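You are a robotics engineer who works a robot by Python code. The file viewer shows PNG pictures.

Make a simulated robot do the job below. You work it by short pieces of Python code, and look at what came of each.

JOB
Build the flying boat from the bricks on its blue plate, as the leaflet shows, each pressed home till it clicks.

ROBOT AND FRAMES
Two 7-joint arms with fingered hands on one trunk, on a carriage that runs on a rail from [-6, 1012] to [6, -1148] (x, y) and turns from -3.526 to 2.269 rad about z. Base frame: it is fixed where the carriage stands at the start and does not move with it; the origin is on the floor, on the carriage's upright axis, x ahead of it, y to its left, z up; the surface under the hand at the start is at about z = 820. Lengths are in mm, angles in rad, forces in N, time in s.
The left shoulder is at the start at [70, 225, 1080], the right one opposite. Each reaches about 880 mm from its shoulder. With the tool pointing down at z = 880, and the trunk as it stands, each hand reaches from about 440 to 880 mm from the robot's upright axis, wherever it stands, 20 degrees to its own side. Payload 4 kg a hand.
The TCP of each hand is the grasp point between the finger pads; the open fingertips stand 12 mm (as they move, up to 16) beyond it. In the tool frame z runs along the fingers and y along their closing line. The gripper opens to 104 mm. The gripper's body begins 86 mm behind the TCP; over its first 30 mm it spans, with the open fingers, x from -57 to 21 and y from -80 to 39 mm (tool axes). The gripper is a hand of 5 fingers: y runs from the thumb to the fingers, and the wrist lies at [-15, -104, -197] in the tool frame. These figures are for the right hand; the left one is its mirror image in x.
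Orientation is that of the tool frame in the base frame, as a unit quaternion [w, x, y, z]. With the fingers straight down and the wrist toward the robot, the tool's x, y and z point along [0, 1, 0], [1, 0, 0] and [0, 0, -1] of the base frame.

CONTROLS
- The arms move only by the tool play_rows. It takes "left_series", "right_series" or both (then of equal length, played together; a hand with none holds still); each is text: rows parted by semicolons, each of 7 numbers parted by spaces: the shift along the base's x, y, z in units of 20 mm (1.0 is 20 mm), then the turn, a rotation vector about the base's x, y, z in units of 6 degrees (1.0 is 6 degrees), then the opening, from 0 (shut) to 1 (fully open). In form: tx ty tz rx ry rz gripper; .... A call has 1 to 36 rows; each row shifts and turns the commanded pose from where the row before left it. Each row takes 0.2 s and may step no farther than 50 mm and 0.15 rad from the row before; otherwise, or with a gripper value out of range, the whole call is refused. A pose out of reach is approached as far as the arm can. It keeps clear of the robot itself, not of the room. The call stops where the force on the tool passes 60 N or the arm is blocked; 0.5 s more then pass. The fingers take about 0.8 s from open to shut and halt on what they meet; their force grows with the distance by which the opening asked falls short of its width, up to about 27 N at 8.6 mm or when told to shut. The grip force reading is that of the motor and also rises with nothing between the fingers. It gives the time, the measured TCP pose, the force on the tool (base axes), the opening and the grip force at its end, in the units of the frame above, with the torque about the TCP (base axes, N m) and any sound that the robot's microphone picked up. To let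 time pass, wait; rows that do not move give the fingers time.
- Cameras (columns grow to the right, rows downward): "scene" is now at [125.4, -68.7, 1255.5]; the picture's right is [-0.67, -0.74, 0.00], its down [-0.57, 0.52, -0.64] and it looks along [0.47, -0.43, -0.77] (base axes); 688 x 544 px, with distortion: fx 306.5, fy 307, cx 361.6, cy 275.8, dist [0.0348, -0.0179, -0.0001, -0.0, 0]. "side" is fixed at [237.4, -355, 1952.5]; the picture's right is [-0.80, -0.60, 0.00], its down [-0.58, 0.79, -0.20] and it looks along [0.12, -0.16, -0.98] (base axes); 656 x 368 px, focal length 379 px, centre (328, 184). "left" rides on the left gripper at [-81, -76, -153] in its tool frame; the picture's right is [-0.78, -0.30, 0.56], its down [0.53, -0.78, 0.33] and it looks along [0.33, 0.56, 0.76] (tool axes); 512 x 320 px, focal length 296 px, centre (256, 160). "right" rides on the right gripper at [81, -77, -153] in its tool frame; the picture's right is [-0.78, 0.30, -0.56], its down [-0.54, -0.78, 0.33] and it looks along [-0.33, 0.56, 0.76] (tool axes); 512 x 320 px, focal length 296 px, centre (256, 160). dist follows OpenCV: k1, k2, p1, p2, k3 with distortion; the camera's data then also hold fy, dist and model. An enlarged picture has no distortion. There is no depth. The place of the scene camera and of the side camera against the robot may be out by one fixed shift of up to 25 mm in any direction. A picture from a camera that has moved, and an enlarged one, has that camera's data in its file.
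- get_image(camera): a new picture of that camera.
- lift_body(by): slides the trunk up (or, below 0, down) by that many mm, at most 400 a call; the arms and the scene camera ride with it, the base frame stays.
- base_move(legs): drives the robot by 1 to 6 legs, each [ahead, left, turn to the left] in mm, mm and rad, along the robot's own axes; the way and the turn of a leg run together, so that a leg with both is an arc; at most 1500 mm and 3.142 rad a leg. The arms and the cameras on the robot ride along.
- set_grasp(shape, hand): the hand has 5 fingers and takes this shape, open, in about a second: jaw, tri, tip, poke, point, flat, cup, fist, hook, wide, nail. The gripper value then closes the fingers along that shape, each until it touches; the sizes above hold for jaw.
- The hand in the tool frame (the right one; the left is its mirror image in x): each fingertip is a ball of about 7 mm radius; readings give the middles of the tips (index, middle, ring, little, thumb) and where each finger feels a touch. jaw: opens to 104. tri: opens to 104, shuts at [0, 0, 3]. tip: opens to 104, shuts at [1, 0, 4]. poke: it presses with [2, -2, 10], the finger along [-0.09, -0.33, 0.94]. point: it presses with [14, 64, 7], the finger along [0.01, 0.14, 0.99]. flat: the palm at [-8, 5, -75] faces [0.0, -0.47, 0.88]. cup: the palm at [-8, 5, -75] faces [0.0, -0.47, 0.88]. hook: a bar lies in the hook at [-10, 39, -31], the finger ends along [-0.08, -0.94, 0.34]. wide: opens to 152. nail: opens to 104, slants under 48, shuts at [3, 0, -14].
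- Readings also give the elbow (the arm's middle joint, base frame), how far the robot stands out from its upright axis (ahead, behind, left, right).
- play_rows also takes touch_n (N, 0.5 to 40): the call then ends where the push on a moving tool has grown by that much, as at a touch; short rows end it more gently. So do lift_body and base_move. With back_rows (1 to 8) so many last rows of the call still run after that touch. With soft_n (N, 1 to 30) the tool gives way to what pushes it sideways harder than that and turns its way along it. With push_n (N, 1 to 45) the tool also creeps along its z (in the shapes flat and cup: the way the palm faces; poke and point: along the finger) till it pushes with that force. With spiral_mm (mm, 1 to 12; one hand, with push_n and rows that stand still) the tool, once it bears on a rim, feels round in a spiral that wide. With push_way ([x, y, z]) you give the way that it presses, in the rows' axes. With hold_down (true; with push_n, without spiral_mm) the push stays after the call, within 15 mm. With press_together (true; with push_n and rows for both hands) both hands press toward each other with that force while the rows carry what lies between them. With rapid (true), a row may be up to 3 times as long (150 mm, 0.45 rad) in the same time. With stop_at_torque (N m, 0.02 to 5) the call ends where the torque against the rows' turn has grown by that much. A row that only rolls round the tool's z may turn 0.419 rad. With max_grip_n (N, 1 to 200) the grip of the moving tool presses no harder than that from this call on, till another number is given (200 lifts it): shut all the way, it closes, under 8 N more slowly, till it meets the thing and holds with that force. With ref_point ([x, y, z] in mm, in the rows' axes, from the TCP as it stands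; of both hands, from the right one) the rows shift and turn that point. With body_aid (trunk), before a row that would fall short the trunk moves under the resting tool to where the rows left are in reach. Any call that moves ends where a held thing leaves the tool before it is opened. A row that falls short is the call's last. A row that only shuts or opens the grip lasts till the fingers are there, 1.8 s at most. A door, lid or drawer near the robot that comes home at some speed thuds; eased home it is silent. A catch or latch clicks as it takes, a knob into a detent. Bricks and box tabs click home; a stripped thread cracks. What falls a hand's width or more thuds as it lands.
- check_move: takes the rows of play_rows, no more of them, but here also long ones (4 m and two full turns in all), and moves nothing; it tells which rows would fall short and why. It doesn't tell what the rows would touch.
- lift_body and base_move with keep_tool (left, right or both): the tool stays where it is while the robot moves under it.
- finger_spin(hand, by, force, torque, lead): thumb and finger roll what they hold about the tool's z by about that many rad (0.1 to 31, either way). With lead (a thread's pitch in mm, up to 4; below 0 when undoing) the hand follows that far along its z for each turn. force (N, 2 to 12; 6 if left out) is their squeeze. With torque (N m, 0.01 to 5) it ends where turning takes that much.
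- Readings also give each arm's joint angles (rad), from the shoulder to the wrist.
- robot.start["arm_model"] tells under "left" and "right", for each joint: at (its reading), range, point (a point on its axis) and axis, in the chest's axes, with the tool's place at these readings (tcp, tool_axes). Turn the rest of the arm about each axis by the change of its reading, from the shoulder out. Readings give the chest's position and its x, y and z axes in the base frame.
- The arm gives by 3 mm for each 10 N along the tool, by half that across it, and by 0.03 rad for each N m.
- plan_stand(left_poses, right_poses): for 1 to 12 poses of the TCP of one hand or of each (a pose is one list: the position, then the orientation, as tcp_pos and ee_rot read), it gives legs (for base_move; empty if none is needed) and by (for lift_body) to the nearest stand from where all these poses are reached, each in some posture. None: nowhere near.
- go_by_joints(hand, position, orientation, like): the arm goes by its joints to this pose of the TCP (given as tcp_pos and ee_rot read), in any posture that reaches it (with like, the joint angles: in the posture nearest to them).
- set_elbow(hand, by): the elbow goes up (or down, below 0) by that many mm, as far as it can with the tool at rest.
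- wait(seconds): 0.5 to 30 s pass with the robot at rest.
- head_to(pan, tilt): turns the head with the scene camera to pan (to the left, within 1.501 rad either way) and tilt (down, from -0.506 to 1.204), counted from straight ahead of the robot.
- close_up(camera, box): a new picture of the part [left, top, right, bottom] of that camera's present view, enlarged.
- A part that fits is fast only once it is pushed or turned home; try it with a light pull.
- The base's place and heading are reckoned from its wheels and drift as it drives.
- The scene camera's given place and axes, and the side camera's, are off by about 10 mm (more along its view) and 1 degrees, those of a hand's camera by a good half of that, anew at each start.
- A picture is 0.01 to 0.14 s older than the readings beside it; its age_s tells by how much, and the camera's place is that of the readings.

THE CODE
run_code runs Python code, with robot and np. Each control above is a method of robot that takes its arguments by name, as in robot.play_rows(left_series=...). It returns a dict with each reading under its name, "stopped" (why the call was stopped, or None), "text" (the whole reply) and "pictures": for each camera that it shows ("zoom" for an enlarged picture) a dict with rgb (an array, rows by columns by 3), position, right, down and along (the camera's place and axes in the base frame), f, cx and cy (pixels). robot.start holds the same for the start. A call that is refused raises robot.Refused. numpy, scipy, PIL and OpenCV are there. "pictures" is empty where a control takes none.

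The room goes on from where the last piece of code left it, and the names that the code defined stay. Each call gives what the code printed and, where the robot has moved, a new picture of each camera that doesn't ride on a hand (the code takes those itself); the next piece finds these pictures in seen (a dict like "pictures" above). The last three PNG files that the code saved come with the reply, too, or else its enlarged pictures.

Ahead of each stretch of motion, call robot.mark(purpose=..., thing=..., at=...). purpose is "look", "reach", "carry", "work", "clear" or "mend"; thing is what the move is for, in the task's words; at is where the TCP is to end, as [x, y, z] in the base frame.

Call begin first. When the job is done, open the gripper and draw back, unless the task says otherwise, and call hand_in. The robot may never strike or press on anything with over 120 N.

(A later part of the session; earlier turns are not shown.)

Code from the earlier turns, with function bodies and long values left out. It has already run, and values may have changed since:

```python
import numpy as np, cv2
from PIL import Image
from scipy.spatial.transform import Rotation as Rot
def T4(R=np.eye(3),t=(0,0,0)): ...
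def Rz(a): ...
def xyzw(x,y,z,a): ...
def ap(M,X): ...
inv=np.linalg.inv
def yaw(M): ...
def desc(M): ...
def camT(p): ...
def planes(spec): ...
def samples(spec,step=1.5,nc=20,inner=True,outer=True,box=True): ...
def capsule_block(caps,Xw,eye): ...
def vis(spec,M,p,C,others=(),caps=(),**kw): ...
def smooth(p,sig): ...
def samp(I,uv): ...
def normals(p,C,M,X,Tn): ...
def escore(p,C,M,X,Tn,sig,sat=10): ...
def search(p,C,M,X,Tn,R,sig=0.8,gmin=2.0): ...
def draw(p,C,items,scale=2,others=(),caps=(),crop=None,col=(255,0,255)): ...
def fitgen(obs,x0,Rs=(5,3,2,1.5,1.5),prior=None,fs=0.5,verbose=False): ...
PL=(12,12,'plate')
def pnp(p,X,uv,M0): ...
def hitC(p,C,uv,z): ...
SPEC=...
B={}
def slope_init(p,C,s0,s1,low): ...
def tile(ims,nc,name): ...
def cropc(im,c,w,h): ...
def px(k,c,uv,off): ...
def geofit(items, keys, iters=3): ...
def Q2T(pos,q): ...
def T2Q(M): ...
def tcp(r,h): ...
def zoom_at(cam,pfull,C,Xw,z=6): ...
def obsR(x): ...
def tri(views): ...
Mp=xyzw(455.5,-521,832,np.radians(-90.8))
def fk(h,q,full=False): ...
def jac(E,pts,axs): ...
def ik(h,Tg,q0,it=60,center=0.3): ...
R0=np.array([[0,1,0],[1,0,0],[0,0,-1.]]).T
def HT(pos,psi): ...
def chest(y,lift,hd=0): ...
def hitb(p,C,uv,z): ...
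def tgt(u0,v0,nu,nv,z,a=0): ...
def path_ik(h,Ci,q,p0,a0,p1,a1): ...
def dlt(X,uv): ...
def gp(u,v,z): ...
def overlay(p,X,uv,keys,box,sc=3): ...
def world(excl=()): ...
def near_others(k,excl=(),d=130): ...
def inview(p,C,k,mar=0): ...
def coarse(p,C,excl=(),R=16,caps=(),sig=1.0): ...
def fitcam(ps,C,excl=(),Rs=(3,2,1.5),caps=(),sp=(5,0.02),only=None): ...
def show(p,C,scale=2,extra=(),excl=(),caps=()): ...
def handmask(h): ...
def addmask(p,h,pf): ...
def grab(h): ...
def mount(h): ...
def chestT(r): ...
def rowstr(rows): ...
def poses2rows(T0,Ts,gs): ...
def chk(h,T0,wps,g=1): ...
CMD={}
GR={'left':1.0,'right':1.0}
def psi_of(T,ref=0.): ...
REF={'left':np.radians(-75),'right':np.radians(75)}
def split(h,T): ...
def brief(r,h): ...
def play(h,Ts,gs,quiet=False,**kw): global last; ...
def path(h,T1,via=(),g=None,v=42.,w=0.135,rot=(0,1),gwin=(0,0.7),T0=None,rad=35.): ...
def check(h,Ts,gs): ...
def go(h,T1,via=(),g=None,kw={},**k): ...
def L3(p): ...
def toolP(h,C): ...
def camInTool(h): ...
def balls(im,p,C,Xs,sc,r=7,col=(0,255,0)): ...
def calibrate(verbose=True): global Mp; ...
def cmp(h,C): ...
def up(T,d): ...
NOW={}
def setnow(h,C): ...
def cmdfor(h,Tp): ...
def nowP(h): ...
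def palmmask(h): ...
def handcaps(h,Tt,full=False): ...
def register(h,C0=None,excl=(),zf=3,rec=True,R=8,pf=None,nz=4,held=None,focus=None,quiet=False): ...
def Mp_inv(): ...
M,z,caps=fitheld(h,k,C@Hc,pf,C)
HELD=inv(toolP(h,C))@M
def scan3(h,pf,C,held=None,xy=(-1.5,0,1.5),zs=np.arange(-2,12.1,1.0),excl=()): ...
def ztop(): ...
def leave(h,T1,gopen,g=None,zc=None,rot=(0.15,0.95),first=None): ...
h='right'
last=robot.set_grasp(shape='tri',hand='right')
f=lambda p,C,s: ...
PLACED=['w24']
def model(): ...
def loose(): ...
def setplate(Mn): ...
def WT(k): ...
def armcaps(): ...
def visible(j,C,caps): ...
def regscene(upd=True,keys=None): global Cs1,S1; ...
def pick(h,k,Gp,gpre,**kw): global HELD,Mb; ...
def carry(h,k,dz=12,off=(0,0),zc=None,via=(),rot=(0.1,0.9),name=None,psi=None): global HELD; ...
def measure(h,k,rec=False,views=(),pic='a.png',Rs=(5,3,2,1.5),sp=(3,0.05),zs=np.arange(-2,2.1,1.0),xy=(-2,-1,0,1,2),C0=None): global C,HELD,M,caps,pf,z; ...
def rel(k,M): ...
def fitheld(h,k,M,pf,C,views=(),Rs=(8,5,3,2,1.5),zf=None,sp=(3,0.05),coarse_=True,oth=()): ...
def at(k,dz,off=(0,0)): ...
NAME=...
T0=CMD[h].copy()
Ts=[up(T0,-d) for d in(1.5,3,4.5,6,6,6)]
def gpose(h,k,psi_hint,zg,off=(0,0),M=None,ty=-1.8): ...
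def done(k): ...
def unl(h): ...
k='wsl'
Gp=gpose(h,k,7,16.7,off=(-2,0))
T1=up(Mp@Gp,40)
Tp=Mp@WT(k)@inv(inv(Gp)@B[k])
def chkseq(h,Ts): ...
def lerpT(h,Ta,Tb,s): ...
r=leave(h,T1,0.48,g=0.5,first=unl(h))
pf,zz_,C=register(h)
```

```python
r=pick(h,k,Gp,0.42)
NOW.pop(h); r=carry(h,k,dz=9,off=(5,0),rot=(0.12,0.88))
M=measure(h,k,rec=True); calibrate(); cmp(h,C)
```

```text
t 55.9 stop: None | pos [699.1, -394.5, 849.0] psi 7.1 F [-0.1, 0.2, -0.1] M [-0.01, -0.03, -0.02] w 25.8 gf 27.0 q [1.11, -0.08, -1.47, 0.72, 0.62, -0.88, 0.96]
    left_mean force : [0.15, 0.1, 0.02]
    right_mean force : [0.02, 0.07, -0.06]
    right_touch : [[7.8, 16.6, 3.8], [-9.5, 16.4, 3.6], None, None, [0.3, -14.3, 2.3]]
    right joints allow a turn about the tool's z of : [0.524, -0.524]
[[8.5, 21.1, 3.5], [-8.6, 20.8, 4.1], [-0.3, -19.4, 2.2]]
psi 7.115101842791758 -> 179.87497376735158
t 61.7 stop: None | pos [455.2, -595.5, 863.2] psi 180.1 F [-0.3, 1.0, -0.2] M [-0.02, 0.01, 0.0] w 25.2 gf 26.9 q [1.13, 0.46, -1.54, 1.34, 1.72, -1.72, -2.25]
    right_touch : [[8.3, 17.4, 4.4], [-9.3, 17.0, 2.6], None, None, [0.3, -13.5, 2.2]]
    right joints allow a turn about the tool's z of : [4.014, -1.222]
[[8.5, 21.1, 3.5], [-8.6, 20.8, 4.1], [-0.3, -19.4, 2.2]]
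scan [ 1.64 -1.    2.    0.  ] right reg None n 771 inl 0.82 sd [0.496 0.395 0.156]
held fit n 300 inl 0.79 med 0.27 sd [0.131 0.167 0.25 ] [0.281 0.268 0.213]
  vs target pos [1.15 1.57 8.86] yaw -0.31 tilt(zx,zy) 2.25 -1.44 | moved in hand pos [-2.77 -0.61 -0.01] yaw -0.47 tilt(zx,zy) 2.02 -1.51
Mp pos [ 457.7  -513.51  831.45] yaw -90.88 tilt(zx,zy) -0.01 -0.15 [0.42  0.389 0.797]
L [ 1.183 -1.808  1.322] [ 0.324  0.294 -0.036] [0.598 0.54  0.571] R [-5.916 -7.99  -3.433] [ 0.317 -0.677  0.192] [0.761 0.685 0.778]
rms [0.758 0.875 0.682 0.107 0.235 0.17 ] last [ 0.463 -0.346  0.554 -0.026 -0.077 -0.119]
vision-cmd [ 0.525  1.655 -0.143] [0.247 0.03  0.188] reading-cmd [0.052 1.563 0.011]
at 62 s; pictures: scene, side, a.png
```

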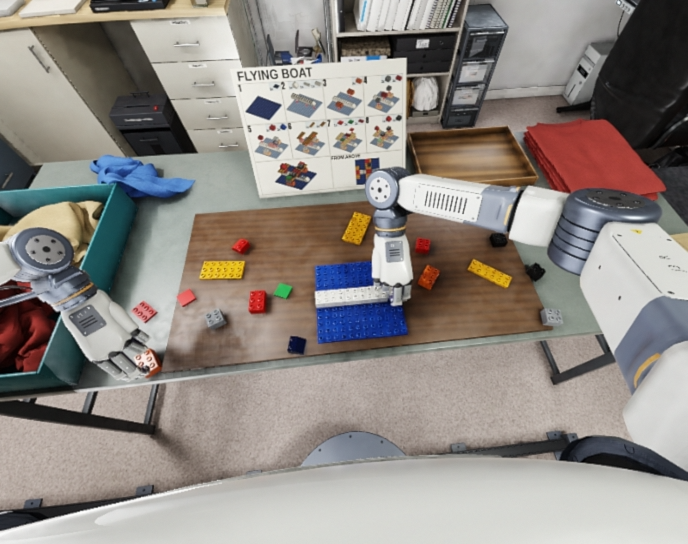

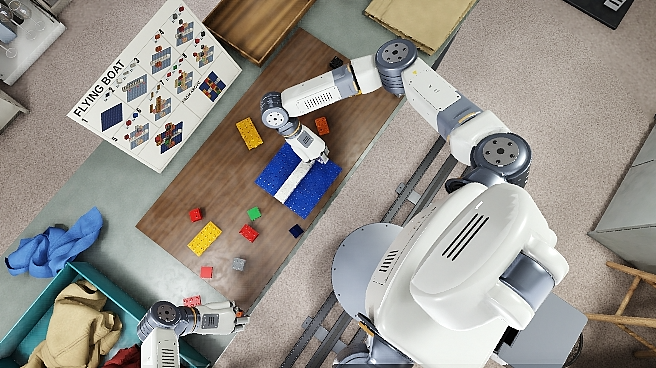

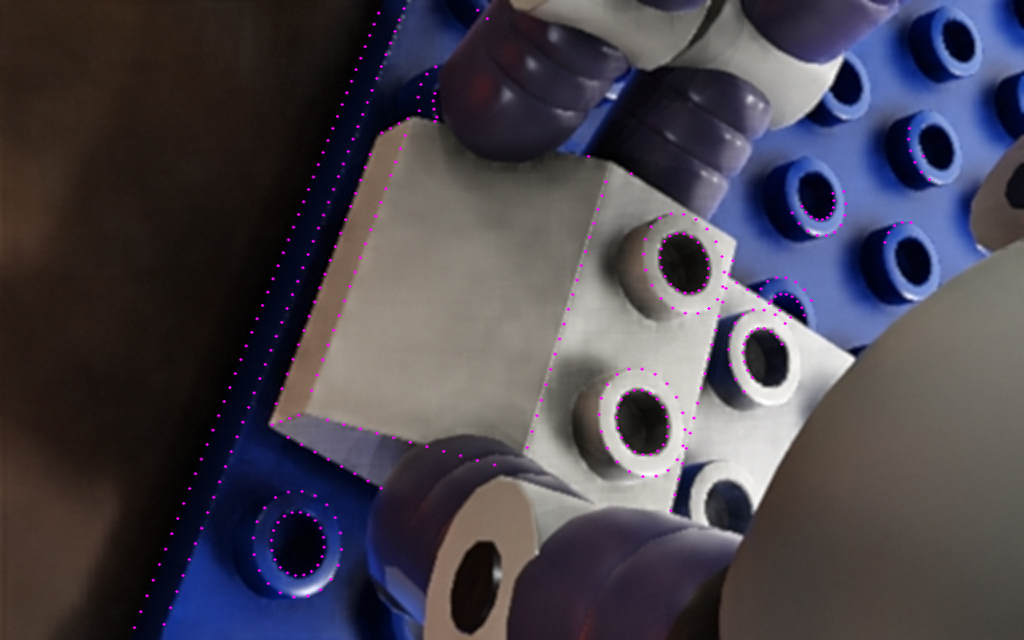

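```python
_samples=samples
def samples(spec,**kw):
    X,Tn,K=_samples(spec,**kw)
    if spec==PL: ok=K!=3; return X[ok],Tn[ok],K[ok]
    return X,Tn,K
r=go(h,cmdfor(h,at(k,6.0,(0.4,0))),v=6)
M=measure(h,k); Image.fromarray(show(pf,C,extra=[(SPEC[k],M)],caps=caps)).save('b.png')
```

```text
t 62.4 stop: None | pos [454.2, -595.0, 861.9] psi 180.5 F [0.6, 1.0, -0.1] M [-0.01, 0.02, 0.02] w 25.2 gf 26.5 q [1.13, 0.43, -1.56, 1.3, 1.72, -1.75, -2.24]
    right_touch : [[8.4, 16.6, 5.4], [-9.6, 16.1, 3.1], None, None, [-0.3, -14.0, 1.9]]
    right joints allow a turn about the tool's z of : [4.014, -1.047]
scan [ 1.66 -1.   -1.   -1.  ] right reg None n 594 inl 0.76 sd [0.627 0.439 0.167]
held fit n 298 inl 0.78 med 0.24 sd [0.129 0.163 0.235] [0.257 0.254 0.195]
  vs target pos [0.55 0.36 6.32] yaw 0.13 tilt(zx,zy) -0.24 -0.22 | moved in hand pos [ 0.29  0.89 -0.19] yaw -0.12 tilt(zx,zy) -0.01 0.00
at 62 s; pictures: scene, side, a.png, b.png
```

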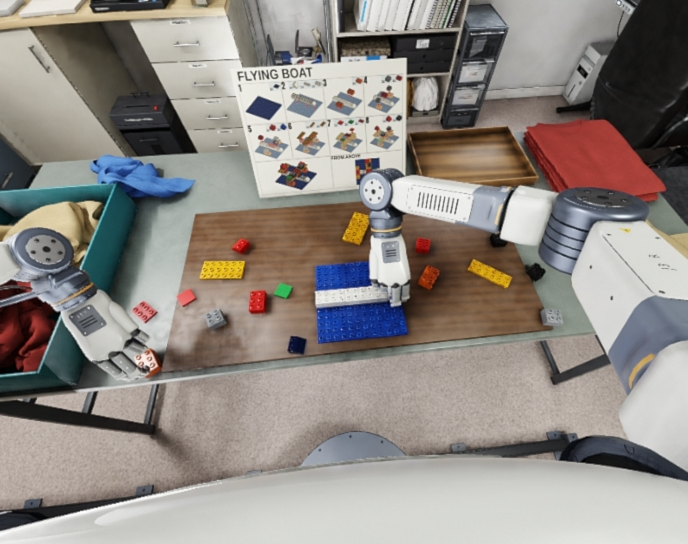

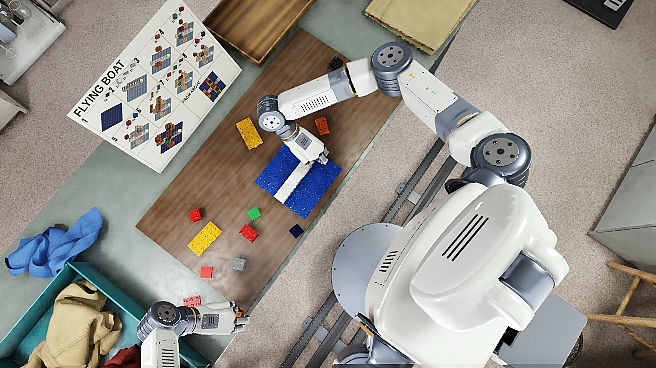

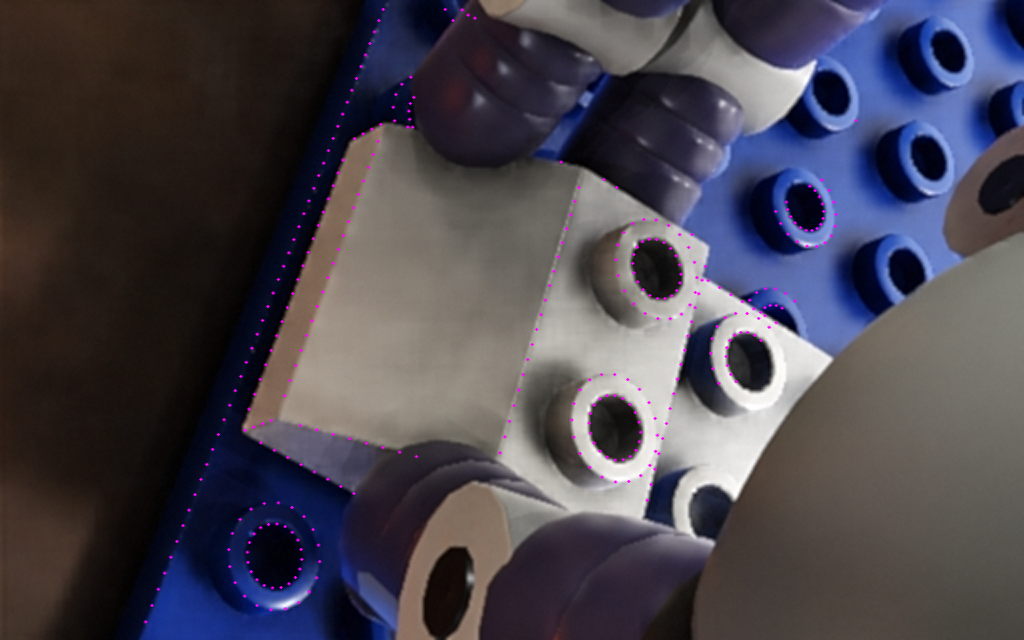

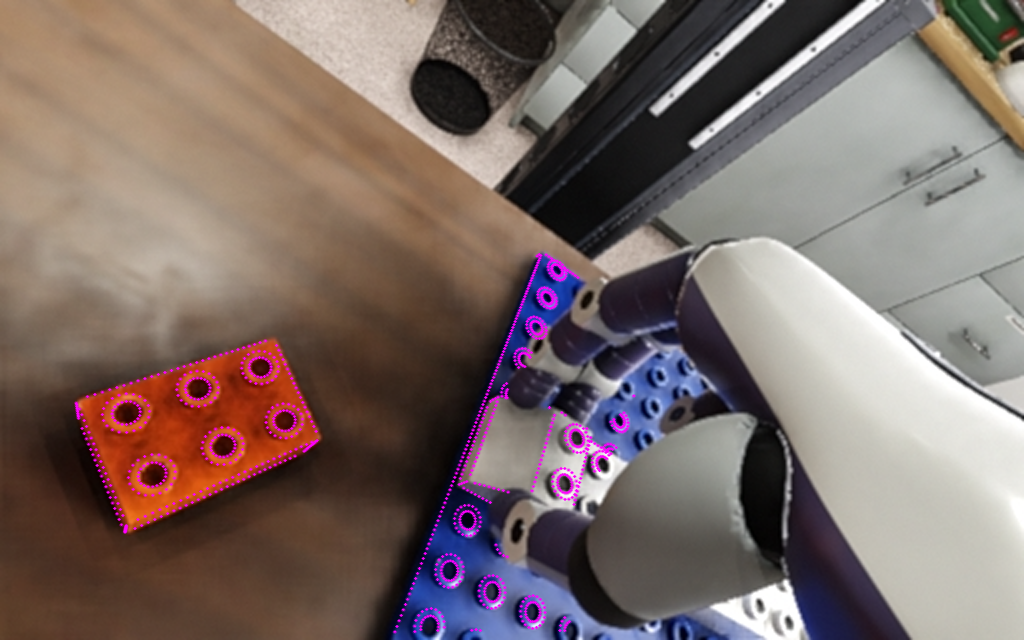

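```python
def press(h,k,F,start=5.0,off=(0,0),pic='a.png',meas=True):
    robot.mark(purpose='work',thing=NAME[k],at=L3((Mp@at(k,0))[:3,3]))
    n=int(np.ceil((3.5+F*0.5)/1.8)); ds=[start+0.5,start-0.3]+list(np.linspace(3.5,-F*0.5,n+1))+[-F*0.5]*2
    r=play(h,[cmdfor(h,at(k,d,off)) for d in ds],[GR[h]]*len(ds)); print(np.array(r[h+'_fingertips'])[[0,1,4]].tolist())
    if meas: measure(h,k,C0=at(k,0)@camInTool(h),zs=np.arange(-4,5,1.),pic=pic)
    return r
r=press(h,k,14,off=(0.1,0))
```

```text
t 64.7 stop: None | pos [453.7, -594.9, 854.2] psi 180.2 F [-1.1, -0.5, 14.9] M [-0.02, -0.07, 0.02] w 25.3 gf 27.4 q [1.13, 0.42, -1.58, 1.28, 1.74, -1.74, -2.25]
    left_mean force : [0.44, 0.29, 0.18]
    right_mean force : [-0.46, -0.34, 14.6]
    right_touch : [[7.7, 17.9, 3.9], [-8.8, 17.3, 3.9], None, None, [1.2, -15.0, 3.8]]
    right joints allow a turn about the tool's z of : [4.014, -1.047]
[[8.5, 21.1, 3.5], [-9.3, 22.0, 2.4], [-0.3, -19.4, 2.2]]
scan [1.63 0.   0.   0.  ] right reg None n 550 inl 0.76 sd [0.557 0.447 0.176]
held fit n 289 inl 0.79 med 0.22 sd [0.123 0.148 0.204] [0.269 0.252 0.189]
  vs target pos [-0.18 -0.33 -0.18] yaw 0.27 tilt(zx,zy) -0.79 0.24 | moved in hand pos [ 0.09 -0.35  0.48] yaw 0.56 tilt(zx,zy) -0.71 0.15
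at 65 s; pictures: scene, side, a.png
```

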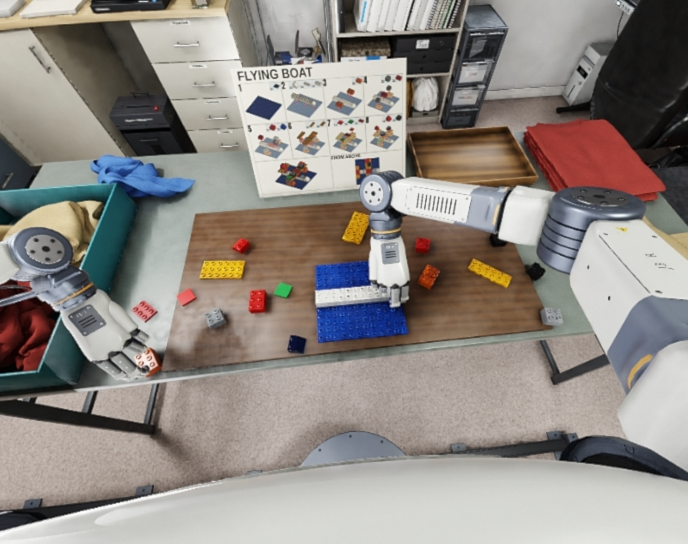

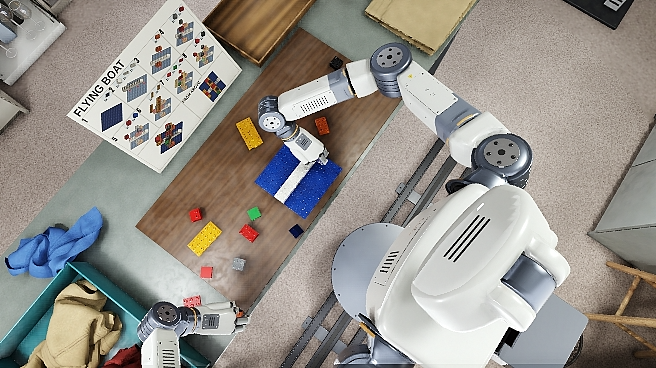

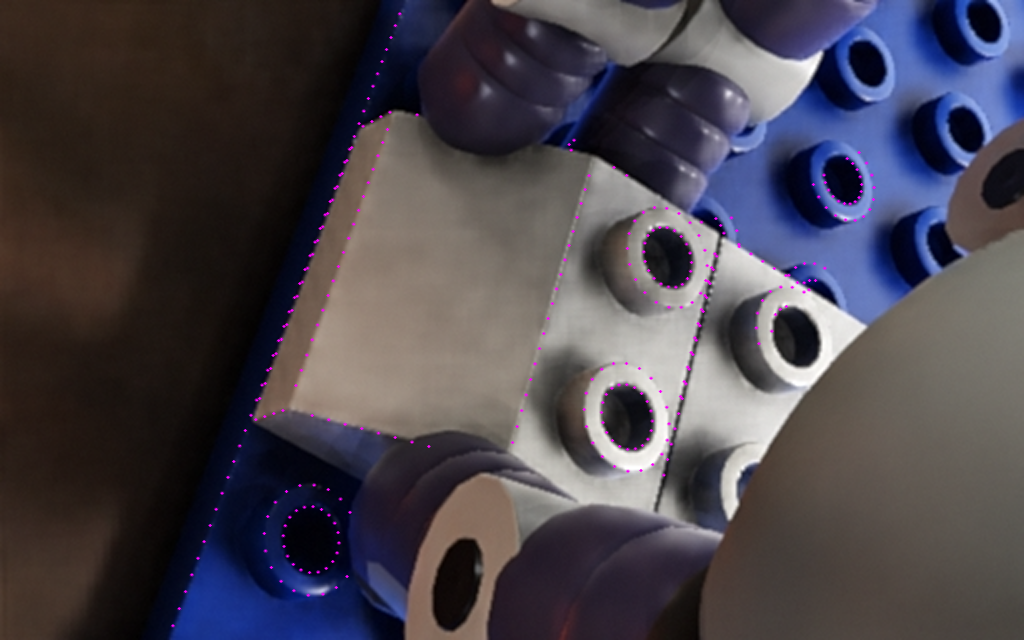

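```python
def more(h,k,d,lev=True,pic='a.png',meas=True,gain=1.0):
    T0=CMD[h].copy(); Ts=[]; n=max(2,int(np.ceil(d/1.5)))
    Rl=Mp[:3,:3]@(WT(k)[:3,:3]@M[:3,:3].T)@Mp[:3,:3].T; rv=Rot.from_matrix(Rl).as_rotvec()*(gain if lev else 0); rv[2]=0
    pc=ap(T0,HELD[:3,3])
    for s in list(np.arange(1,n+1)/n)+[1,1]:
        R=Rot.from_rotvec(rv*s).as_matrix(); Ts.append(up(T4(R,pc-R@pc)@T0,-d*s))
    r=play(h,Ts,[GR[h]]*len(Ts)); print(np.array(r[h+'_fingertips'])[[0,1,4]].tolist())
    if meas: measure(h,k,C0=at(k,0)@camInTool(h),zs=np.arange(-4,5,1.),pic=pic)
    return r
r=more(h,k,4,gain=2)
```

```text
t 65.8 stop: None | pos [453.7, -594.8, 853.9] psi 180.2 F [0.0, -3.5, 24.1] M [-0.11, -0.02, 0.0] w 25.6 gf 26.5 q [1.13, 0.43, -1.57, 1.29, 1.74, -1.72, -2.26]
    left_mean force : [0.36, -0.06, -0.06]
    right_mean force : [-1.18, -3.64, 23.7]
    right_touch : [[8.4, 19.2, 5.7], [-8.9, 16.8, 2.5], None, None, [1.5, -16.3, 4.5]]
    right joints allow a turn about the tool's z of : [4.363, -1.047]
    heard : click
[[8.5, 21.1, 3.5], [-9.3, 22.0, 2.4], [0.8, -19.6, 2.1]]
scan [ 1.68 -1.    0.   -1.  ] right reg None n 556 inl 0.75 sd [0.583 0.473 0.185]
held fit n 296 inl 0.79 med 0.23 sd [0.13  0.151 0.207] [0.27  0.25  0.186]
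  vs target pos [-0.18 -0.29 -0.24] yaw 0.24 tilt(zx,zy) -0.28 0.13 | moved in hand pos [ 0.44 -0.19  0.31] yaw 0.02 tilt(zx,zy) -0.89 0.66
at 66 s; pictures: scene, side, a.png
```

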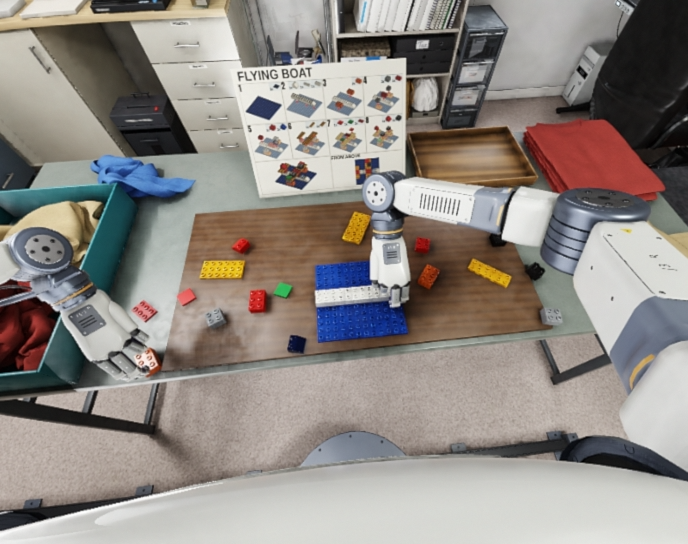

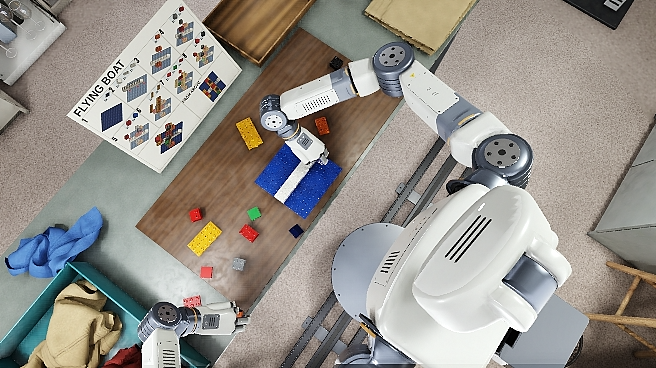

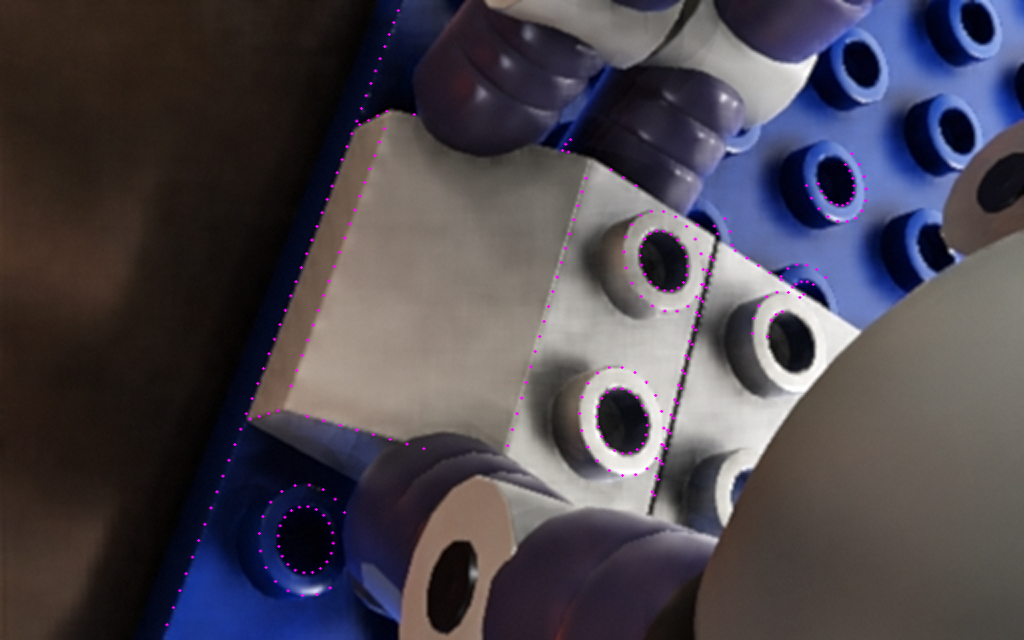

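```python
def leave(h,T1,gopen,g=None,zc=None,rot=(0.15,0.95),first=None,via2=(),ys=1.2):
    """unload, open, rise and go on to T1 in one call"""
    T0=CMD[h].copy(); Ta=T0.copy(); Ta[2,3]+=unl(h) if first is None else first
    F=np.array(last.get(h+'_mean force',last[h+'_force'])); Ta[:2,3]+=F[:2]*0.25
    Tb=Ta@T4(t=(0,ys,0))
    pre=[T4(T0[:3,:3],(T0[:3,3]+Ta[:3,3])/2),Ta,Tb,Tb]; gpre=[GR[h],GR[h],gopen,gopen]
    zc=zc or max(ztop()+35,Ta[2,3]+45); g0=GR[h]; GR[h]=gopen
    via=[[Tb[0,3],Tb[1,3],zc]]+list(via2)+([[T1[0,3],T1[1,3],max(zc,T1[2,3]+20)]] if T1[2,3]<zc-5 else [])
    Ts,gs=path(h,T1,via,g if g is not None else gopen,T0=Tb,rot=rot,gwin=(0.3,0.8),rad=25); GR[h]=g0
    Ts=pre+Ts; gs=gpre+gs
    for i in range(0,len(Ts),36):
        if not check(h,Ts[i:i+36],gs[i:i+36]): raise RuntimeError('short')
        r=play(h,Ts[i:i+36],gs[i:i+36])
        if r['stopped']: raise RuntimeError(r['stopped'])
    NOW.pop(h,None); return r
def hoverfix(h,k,pic='a.png',scene=True):
    global pf,C
    if scene: regscene()
    pf,zz_,C=register(h); calibrate(False); cmp(h,C); setnow(h,C)
    z=addmask(zoom_at(h,pf,C,B[k][:3,3]+[0,0,8],z=3),h,pf); caps=handcaps(h,toolP(h,C))
    x,i=fitgen(lambda x:[(z,C,SPEC[k],B[k]@xyzw(x[0],x[1],0,x[2]),(),caps,dict(step=1))],np.zeros(3),Rs=(4,2,1.5)); print('brick refit',x[:2],np.degrees(x[2]).round(2),'inl %.2f'%i['inl'])
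    if i['inl']>0.5 and k!='bkB': B[k]=B[k]@xyzw(x[0],x[1],0,x[2])
    print('tool in brick',desc(inv(B[k])@toolP(h,C)))
    if pic: Image.fromarray(show(pf,C,caps=caps)).save(pic)
done(k)
k='orB'; Gp=gpose(h,k,53,17.5); T1=up(Mp@Gp,35)
robot.mark(purpose='reach',thing=NAME[k],at=L3((Mp@Gp)[:3,3]))
r=leave(h,T1,0.48,g=0.5,rot=(0.12,0.92))
hoverfix(h,k)
```

```text
t 70.8 stop: None | pos [487.6, -683.0, 881.6] psi 52.7 F [0.1, -0.4, 0.3] M [0.0, -0.02, 0.0] w 51.7 gf 0.1 q [0.93, 1.12, -1.4, 1.88, 1.29, -0.62, -0.19]
    right joints allow a turn about the tool's z of : [2.793, -2.967]
scene reg inl 0.81 pos [ -27.12 -320.81  629.62] yaw -5.33 tilt(zx,zy) 3.14 29.36
plate pos [ 0.79 -4.83  0.  ] yaw 0.66 tilt(zx,zy) 0.00 0.00 n 2166 inl 0.83
right reg (0, 1, 1.69, 1.01) n 3061 inl 0.70 sd [0.095 0.103 0.056]
vision-cmd [ 0.569  0.836 -0.748] [ 0.049 -0.104 -0.026] reading-cmd [ 0.92   1.86  -1.914]
brick refit [ 0.212 -0.014] 0.24 inl 0.82
tool in brick pos [-0.16  0.76 51.79] yaw -0.26 tilt(zx,zy) -0.05 -0.09
at 71 s; pictures: scene, side, a.png
```

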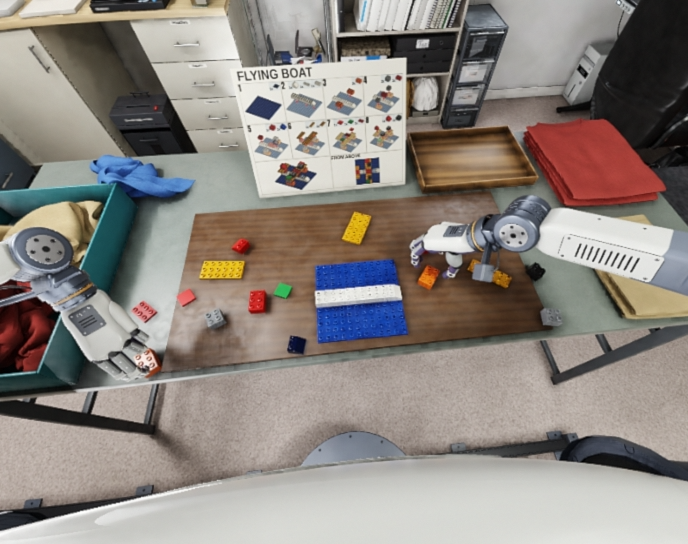

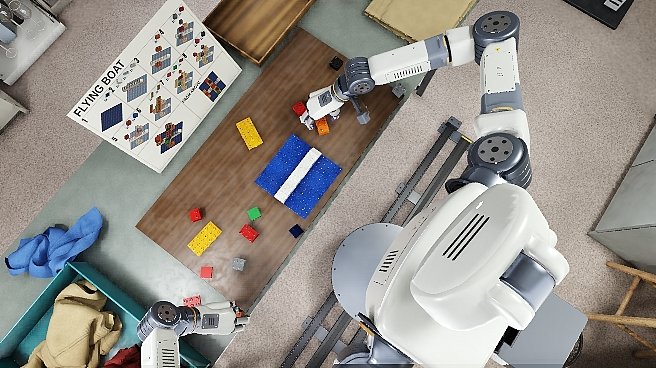

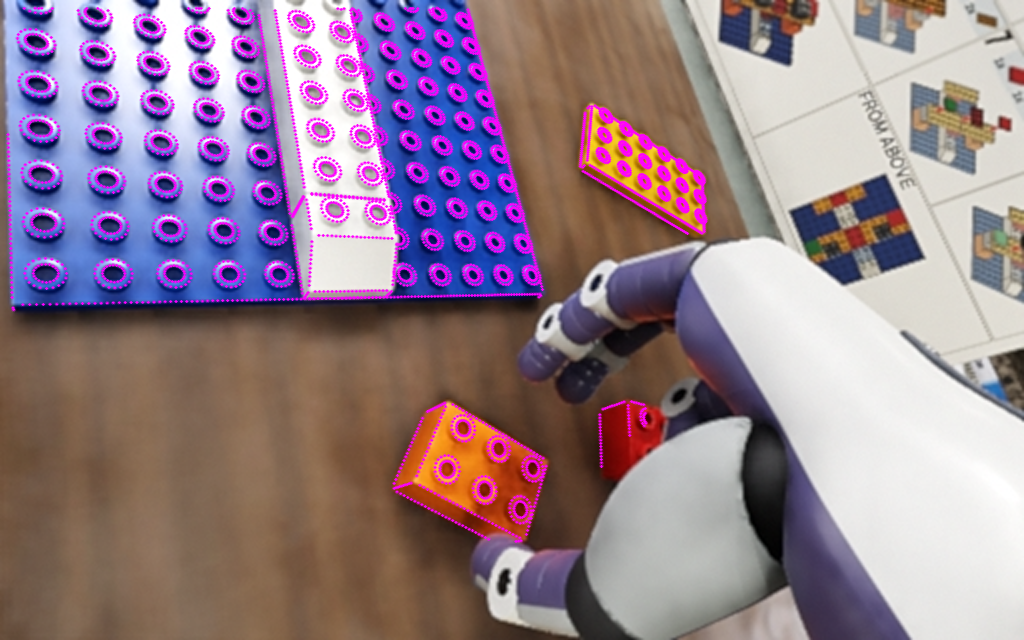

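```python
def err(k):
    A=rel(k,M); return np.linalg.norm(A[:2,3]),abs(np.degrees(yaw(A))),np.degrees(np.linalg.norm(A[:2,2]))
def align(h,k,off=(0,0),dz=6.0):
    e=err(k)
    if e[0]>0.9 or e[1]>1.0 or e[2]>1.2:
        go(h,cmdfor(h,at(k,dz,off)),v=6); measure(h,k)
r=pick(h,k,gpose(h,k,53,17.5),0.42)
NOW.pop(h); r=carry(h,k,dz=9,psi=0)
M=measure(h,k,rec=True); calibrate(False); cmp(h,C); align(h,k)
```

```text
t 73.3 stop: None | pos [485.6, -684.8, 850.3] psi 53.2 F [-0.2, -0.5, -0.8] M [-0.01, 0.03, -0.04] w 26.6 gf 27.5 q [0.91, 1.08, -1.45, 1.8, 1.3, -0.56, -0.24]
    left_mean force : [0.03, -0.07, -0.09]
    right_mean force : [-0.05, 0.1, 0.14]
    right_touch : [[8.0, 18.0, 4.0], [-9.6, 17.3, 2.7], None, None, [-0.1, -13.9, 1.9]]
    right joints allow a turn about the tool's z of : [2.793, -2.967]
[[8.6, 22.7, 3.7], [-9.4, 21.4, 3.3], [0.5, -18.6, 1.2]]
psi 52.911819462406555 -> -0.22138006092113088
t 76.0 stop: None | pos [532.2, -522.6, 863.7] psi 0.1 F [0.4, 0.4, -1.1] M [0.0, 0.02, 0.0] w 26.6 gf 27.2 q [0.81, 0.5, -1.31, 1.8, 0.3, -1.37, 1.27]
    right_touch : [[8.6, 18.3, 3.9], [-9.0, 16.8, 2.7], None, None, [0.2, -13.5, 1.8]]
    right joints allow a turn about the tool's z of : [1.047, -3.84]
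[[8.6, 22.7, 3.7], [-9.4, 21.4, 3.3], [0.5, -18.6, 1.2]]
scan [1.8 0.  0.  1. ] right reg None n 2124 inl 0.66 sd [0.184 0.155 0.07 ]
held fit n 481 inl 0.86 med 0.22 sd [0.093 0.111 0.157] [0.147 0.116 0.083]
  vs target pos [-0.48  0.45  8.4 ] yaw -0.94 tilt(zx,zy) -0.96 0.56 | moved in hand pos [-0.43 -0.31 -0.45] yaw -1.12 tilt(zx,zy) -1.01 0.61
vision-cmd [ 0.624  0.185 -0.11 ] [ 0.036 -0.003  0.19 ] reading-cmd [ 1.198 -0.047 -0.424]
at 76 s; pictures: scene, side, a.png
```

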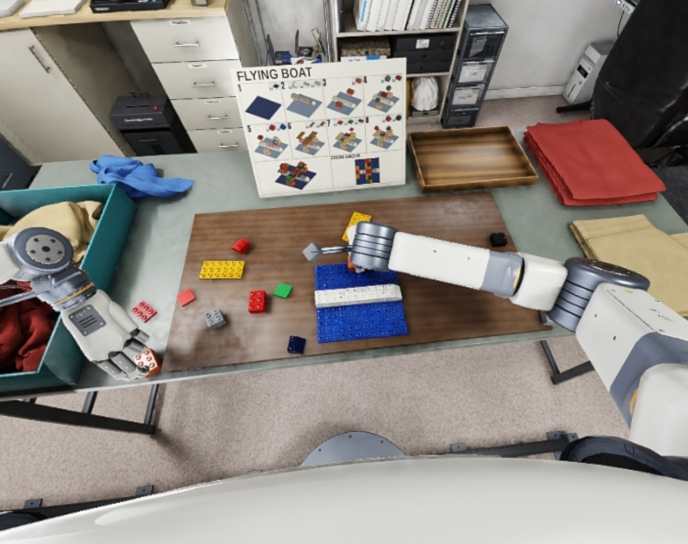

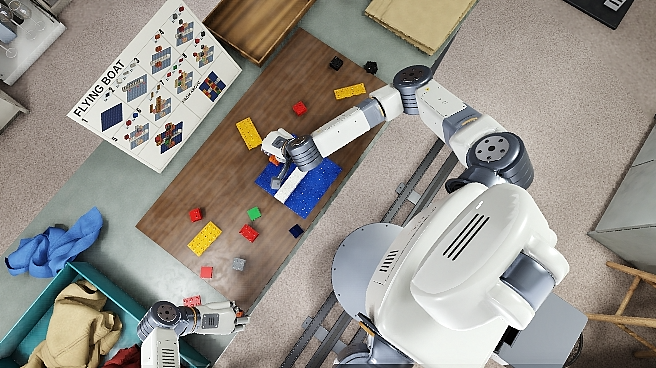

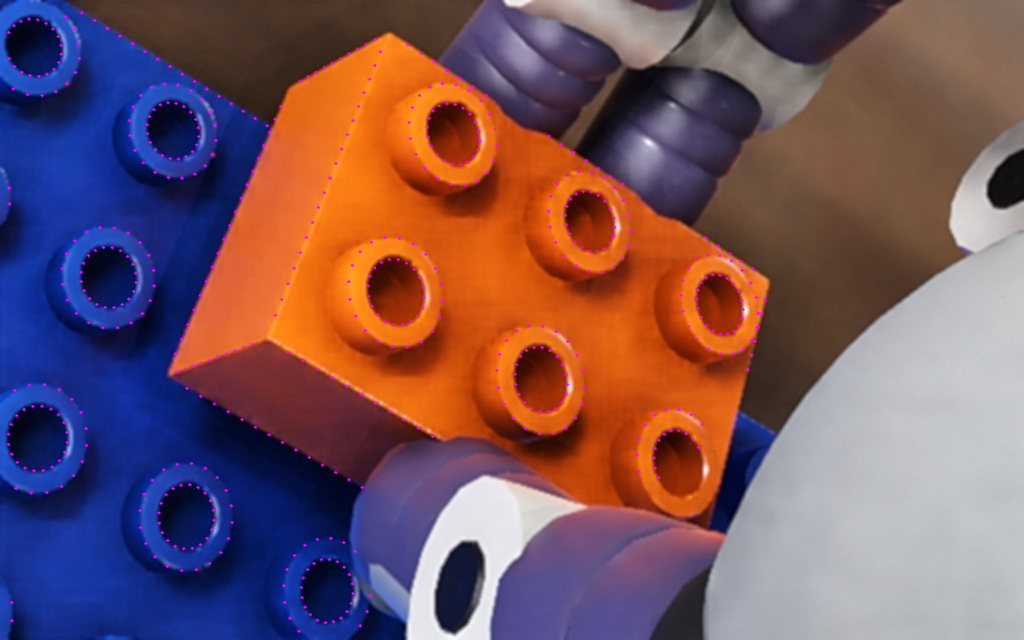

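```python
r=press(h,k,21,start=5.5)
```

```text
t 78.7 stop: None | pos [531.6, -523.9, 855.4] psi 0.8 F [-3.1, -2.4, 16.2] M [-0.02, 0.03, -0.1] w 26.2 gf 27.3 q [0.78, 0.52, -1.31, 1.79, 0.26, -1.31, 1.28]
    left_mean force : [-0.23, -0.37, 0.44]
    right_mean force : [-2.61, -2.01, 15.32]
    right_touch : [[7.4, 17.5, 3.1], [-9.0, 16.6, 3.2], None, None, [-1.4, -15.1, 2.7]]
    right joints allow a turn about the tool's z of : [2.094, -3.84]
    heard : click
[[7.6, 20.7, 3.6], [-9.4, 21.4, 3.3], [-1.1, -19.3, 1.9]]
scan [ 1.81 -1.    0.    0.  ] right reg None n 1993 inl 0.65 sd [0.168 0.137 0.061]
held fit n 480 inl 0.85 med 0.24 sd [0.095 0.121 0.17 ] [0.153 0.12  0.089]
  vs target pos [0.14 0.19 0.06] yaw 0.23 tilt(zx,zy) -0.23 -0.46 | moved in hand pos [ 0.84 -0.28  1.  ] yaw 0.23 tilt(zx,zy) -0.40 0.13
at 79 s; pictures: scene, side, a.png
```

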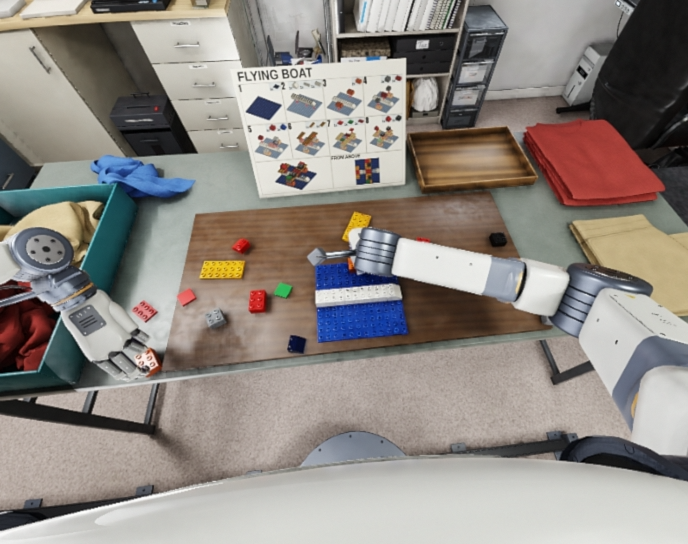

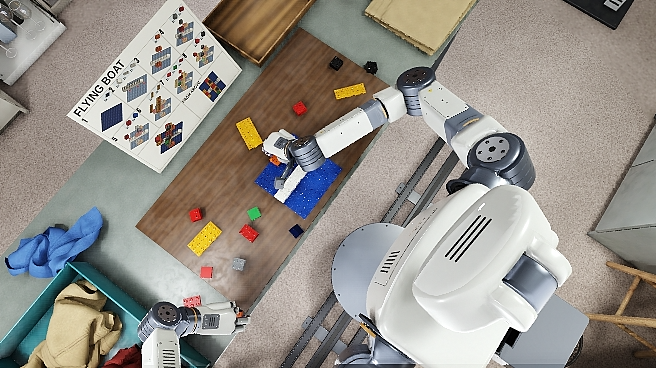

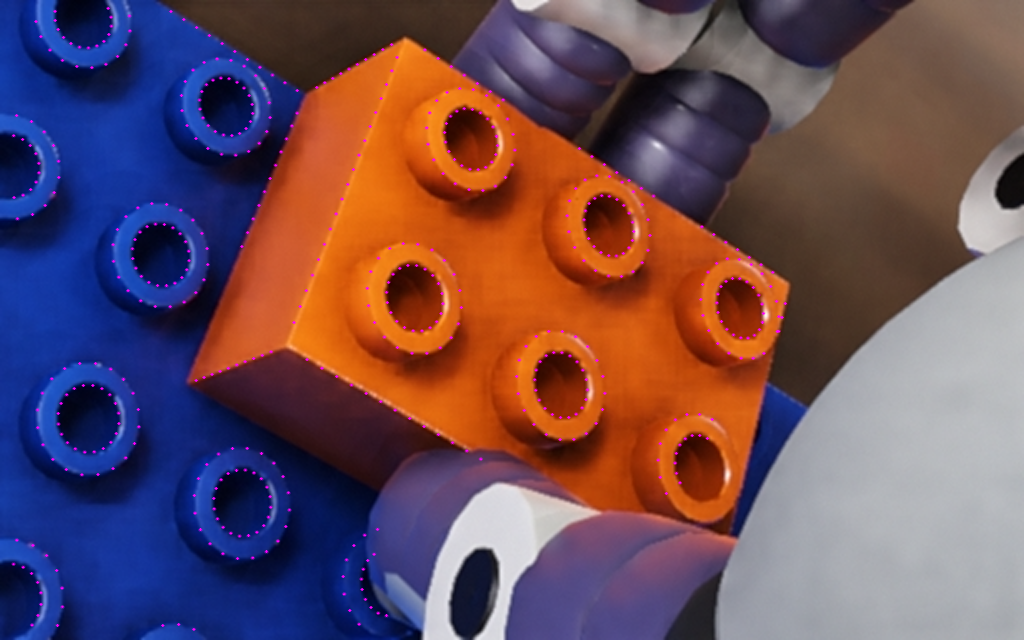

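```python
done(k)
k='grB'; Gp=gpose(h,k,-12,17.5); T1=up(Mp@Gp,40)
robot.mark(purpose='clear',thing=NAME['orB'],at=L3(T1[:3,3]))
r=leave(h,T1,0.48,g=0.5,rot=(0.12,0.92))
h='left';k='orA'; hoverfix(h,k)
print(hitC(pf,C,[(518/2,405/2)],0), ap(inv(B[k]),hitC(pf,C,[(518/2,405/2),(500/2,545/2),(400/2,402/2)],0)))
```

```text
t 82.9 stop: None | pos [358.0, -923.1, 888.8] psi -11.6 F [-1.0, 0.0, 0.5] M [-0.01, 0.0, 0.03] w 51.8 gf 0.1 q [0.46, 1.75, -1.33, 2.14, 0.14, -0.52, 1.66]
    right joints allow a turn about the tool's z of : [2.269, -5.585]
scene reg inl 0.82 pos [ -26.89 -319.96  628.99] yaw -5.30 tilt(zx,zy) 3.11 29.32
plate pos [ 1.09 -4.56  0.  ] yaw 0.66 tilt(zx,zy) 0.00 0.00 n 2083 inl 0.87
left reg (-3, 0, 1.5, 0.82) n 530 inl 0.82 sd [0.437 0.559 0.253]
vision-cmd [ 0.06   2.464 -0.035] [0.142 0.185 0.07 ] reading-cmd [0.502 1.371 0.178]
brick refit [-0.026 -0.015] 0.01 inl 0.84
tool in brick pos [-0.67 -0.7  62.21] yaw 90.18 tilt(zx,zy) 0.09 -0.17
[[-403.384 -129.701    0.   ]] [[ 35.082  15.233  12.246]
 [-12.921  42.682  12.178]
 [ 70.906  74.959  11.745]]
at 83 s; pictures: scene, side, a.png
```

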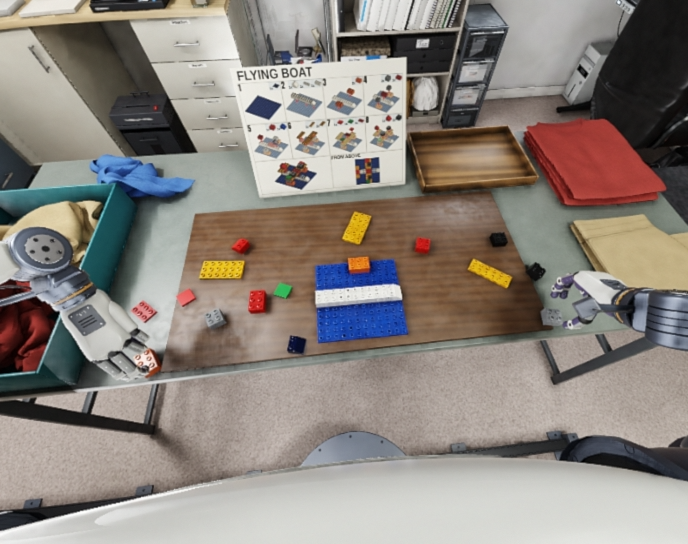

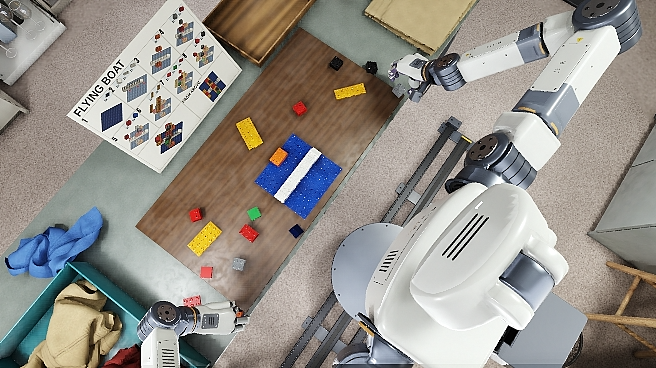

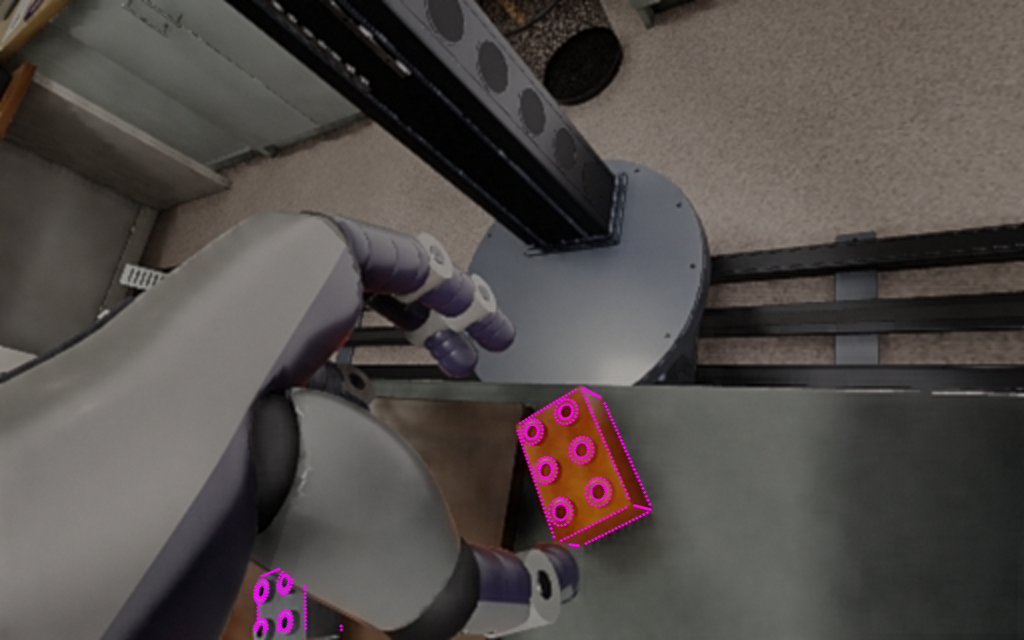

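```python
Gp=gpose(h,k,-147,18.0,off=(0,-3))
robot.mark(purpose='reach',thing=NAME[k],at=L3((Mp@Gp)[:3,3]))
r=pick(h,k,Gp,0.57)
NOW.pop(h); r=carry(h,k,dz=9,psi=-90)
M=measure(h,k,rec=True); calibrate(False); cmp(h,C); align(h,k)
```

```text
t 85.1 stop: None | pos [354.9, -76.1, 837.9] psi -148.0 F [-0.4, -0.3, 0.4] M [0.03, 0.03, 0.0] w 39.0 gf 26.9 q [1.42, 1.13, -2.15, 1.57, 2.07, -1.27, -2.39]
    left_mean force : [0.04, 0.17, 0.02]
    left_touch : [[-8.2, 24.7, 4.0], [8.0, 25.0, 3.4], None, None, [0.2, -22.4, 2.7]]
    right_mean force : [-0.23, 0.02, 0.3]
    left joints allow a turn about the tool's z of : [1.571, -1.745]
[[-9.0, 29.1, 4.0], [8.1, 28.9, 3.7], [0.1, -27.1, 3.5]]
psi -147.7494593771422 -> -90.2175704372716
t 88.7 stop: None | pos [369.8, -520.2, 864.0] psi -90.2 F [0.1, 0.3, 0.9] M [0.0, -0.04, -0.01] w 38.2 gf 26.8 q [1.39, 0.35, -2.06, 1.88, 1.1, -0.48, 0.16]
    left_touch : [[-8.4, 24.8, 4.1], [8.1, 24.5, 3.5], None, None, [-0.1, -22.4, 3.5]]
    left joints allow a turn about the tool's z of : [0.0, -1.92]
[[-9.0, 29.1, 4.0], [8.1, 28.9, 3.7], [0.1, -27.1, 3.5]]
scan [ 1.58  0.   -1.   -1.  ] left reg None n 351 inl 0.82 sd [0.328 0.444 0.31 ]
held fit n 494 inl 0.80 med 0.26 sd [0.143 0.112 0.181] [0.114 0.171 0.099]
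  vs target pos [-0.91 -2.31  5.06] yaw 0.00 tilt(zx,zy) 1.13 1.98 | moved in hand pos [-0.7  -1.2  -2.95] yaw -0.01 tilt(zx,zy) 1.00 2.21
vision-cmd [-1.101 -0.027 -0.854] [ 0.119 -0.239  0.013] reading-cmd [-0.26   0.023 -0.602]
t 89.9 stop: None | pos [370.6, -519.5, 864.6] psi -90.1 F [-0.4, -0.3, -1.0] M [0.02, 0.02, 0.02] w 38.2 gf 27.5 q [1.36, 0.38, -2.04, 1.9, 1.01, -0.48, 0.18]
    left_touch : [[-8.9, 24.8, 3.8], [7.8, 24.5, 4.1], None, None, [0.2, -23.3, 3.0]]
    left joints allow a turn about the tool's z of : [0.175, -1.92]
scan [ 1.53  0.    1.   -2.  ] left reg None n 375 inl 0.83 sd [0.308 0.378 0.268]
held fit n 494 inl 0.81 med 0.26 sd [0.132 0.109 0.171] [0.115 0.163 0.097]
  vs target pos [-0.5   0.07  5.15] yaw 0.09 tilt(zx,zy) -0.17 0.55 | moved in hand pos [-0.15 -0.21 -0.06] yaw 0.04 tilt(zx,zy) 0.11 0.40
at 90 s; pictures: scene, side, a.png
```

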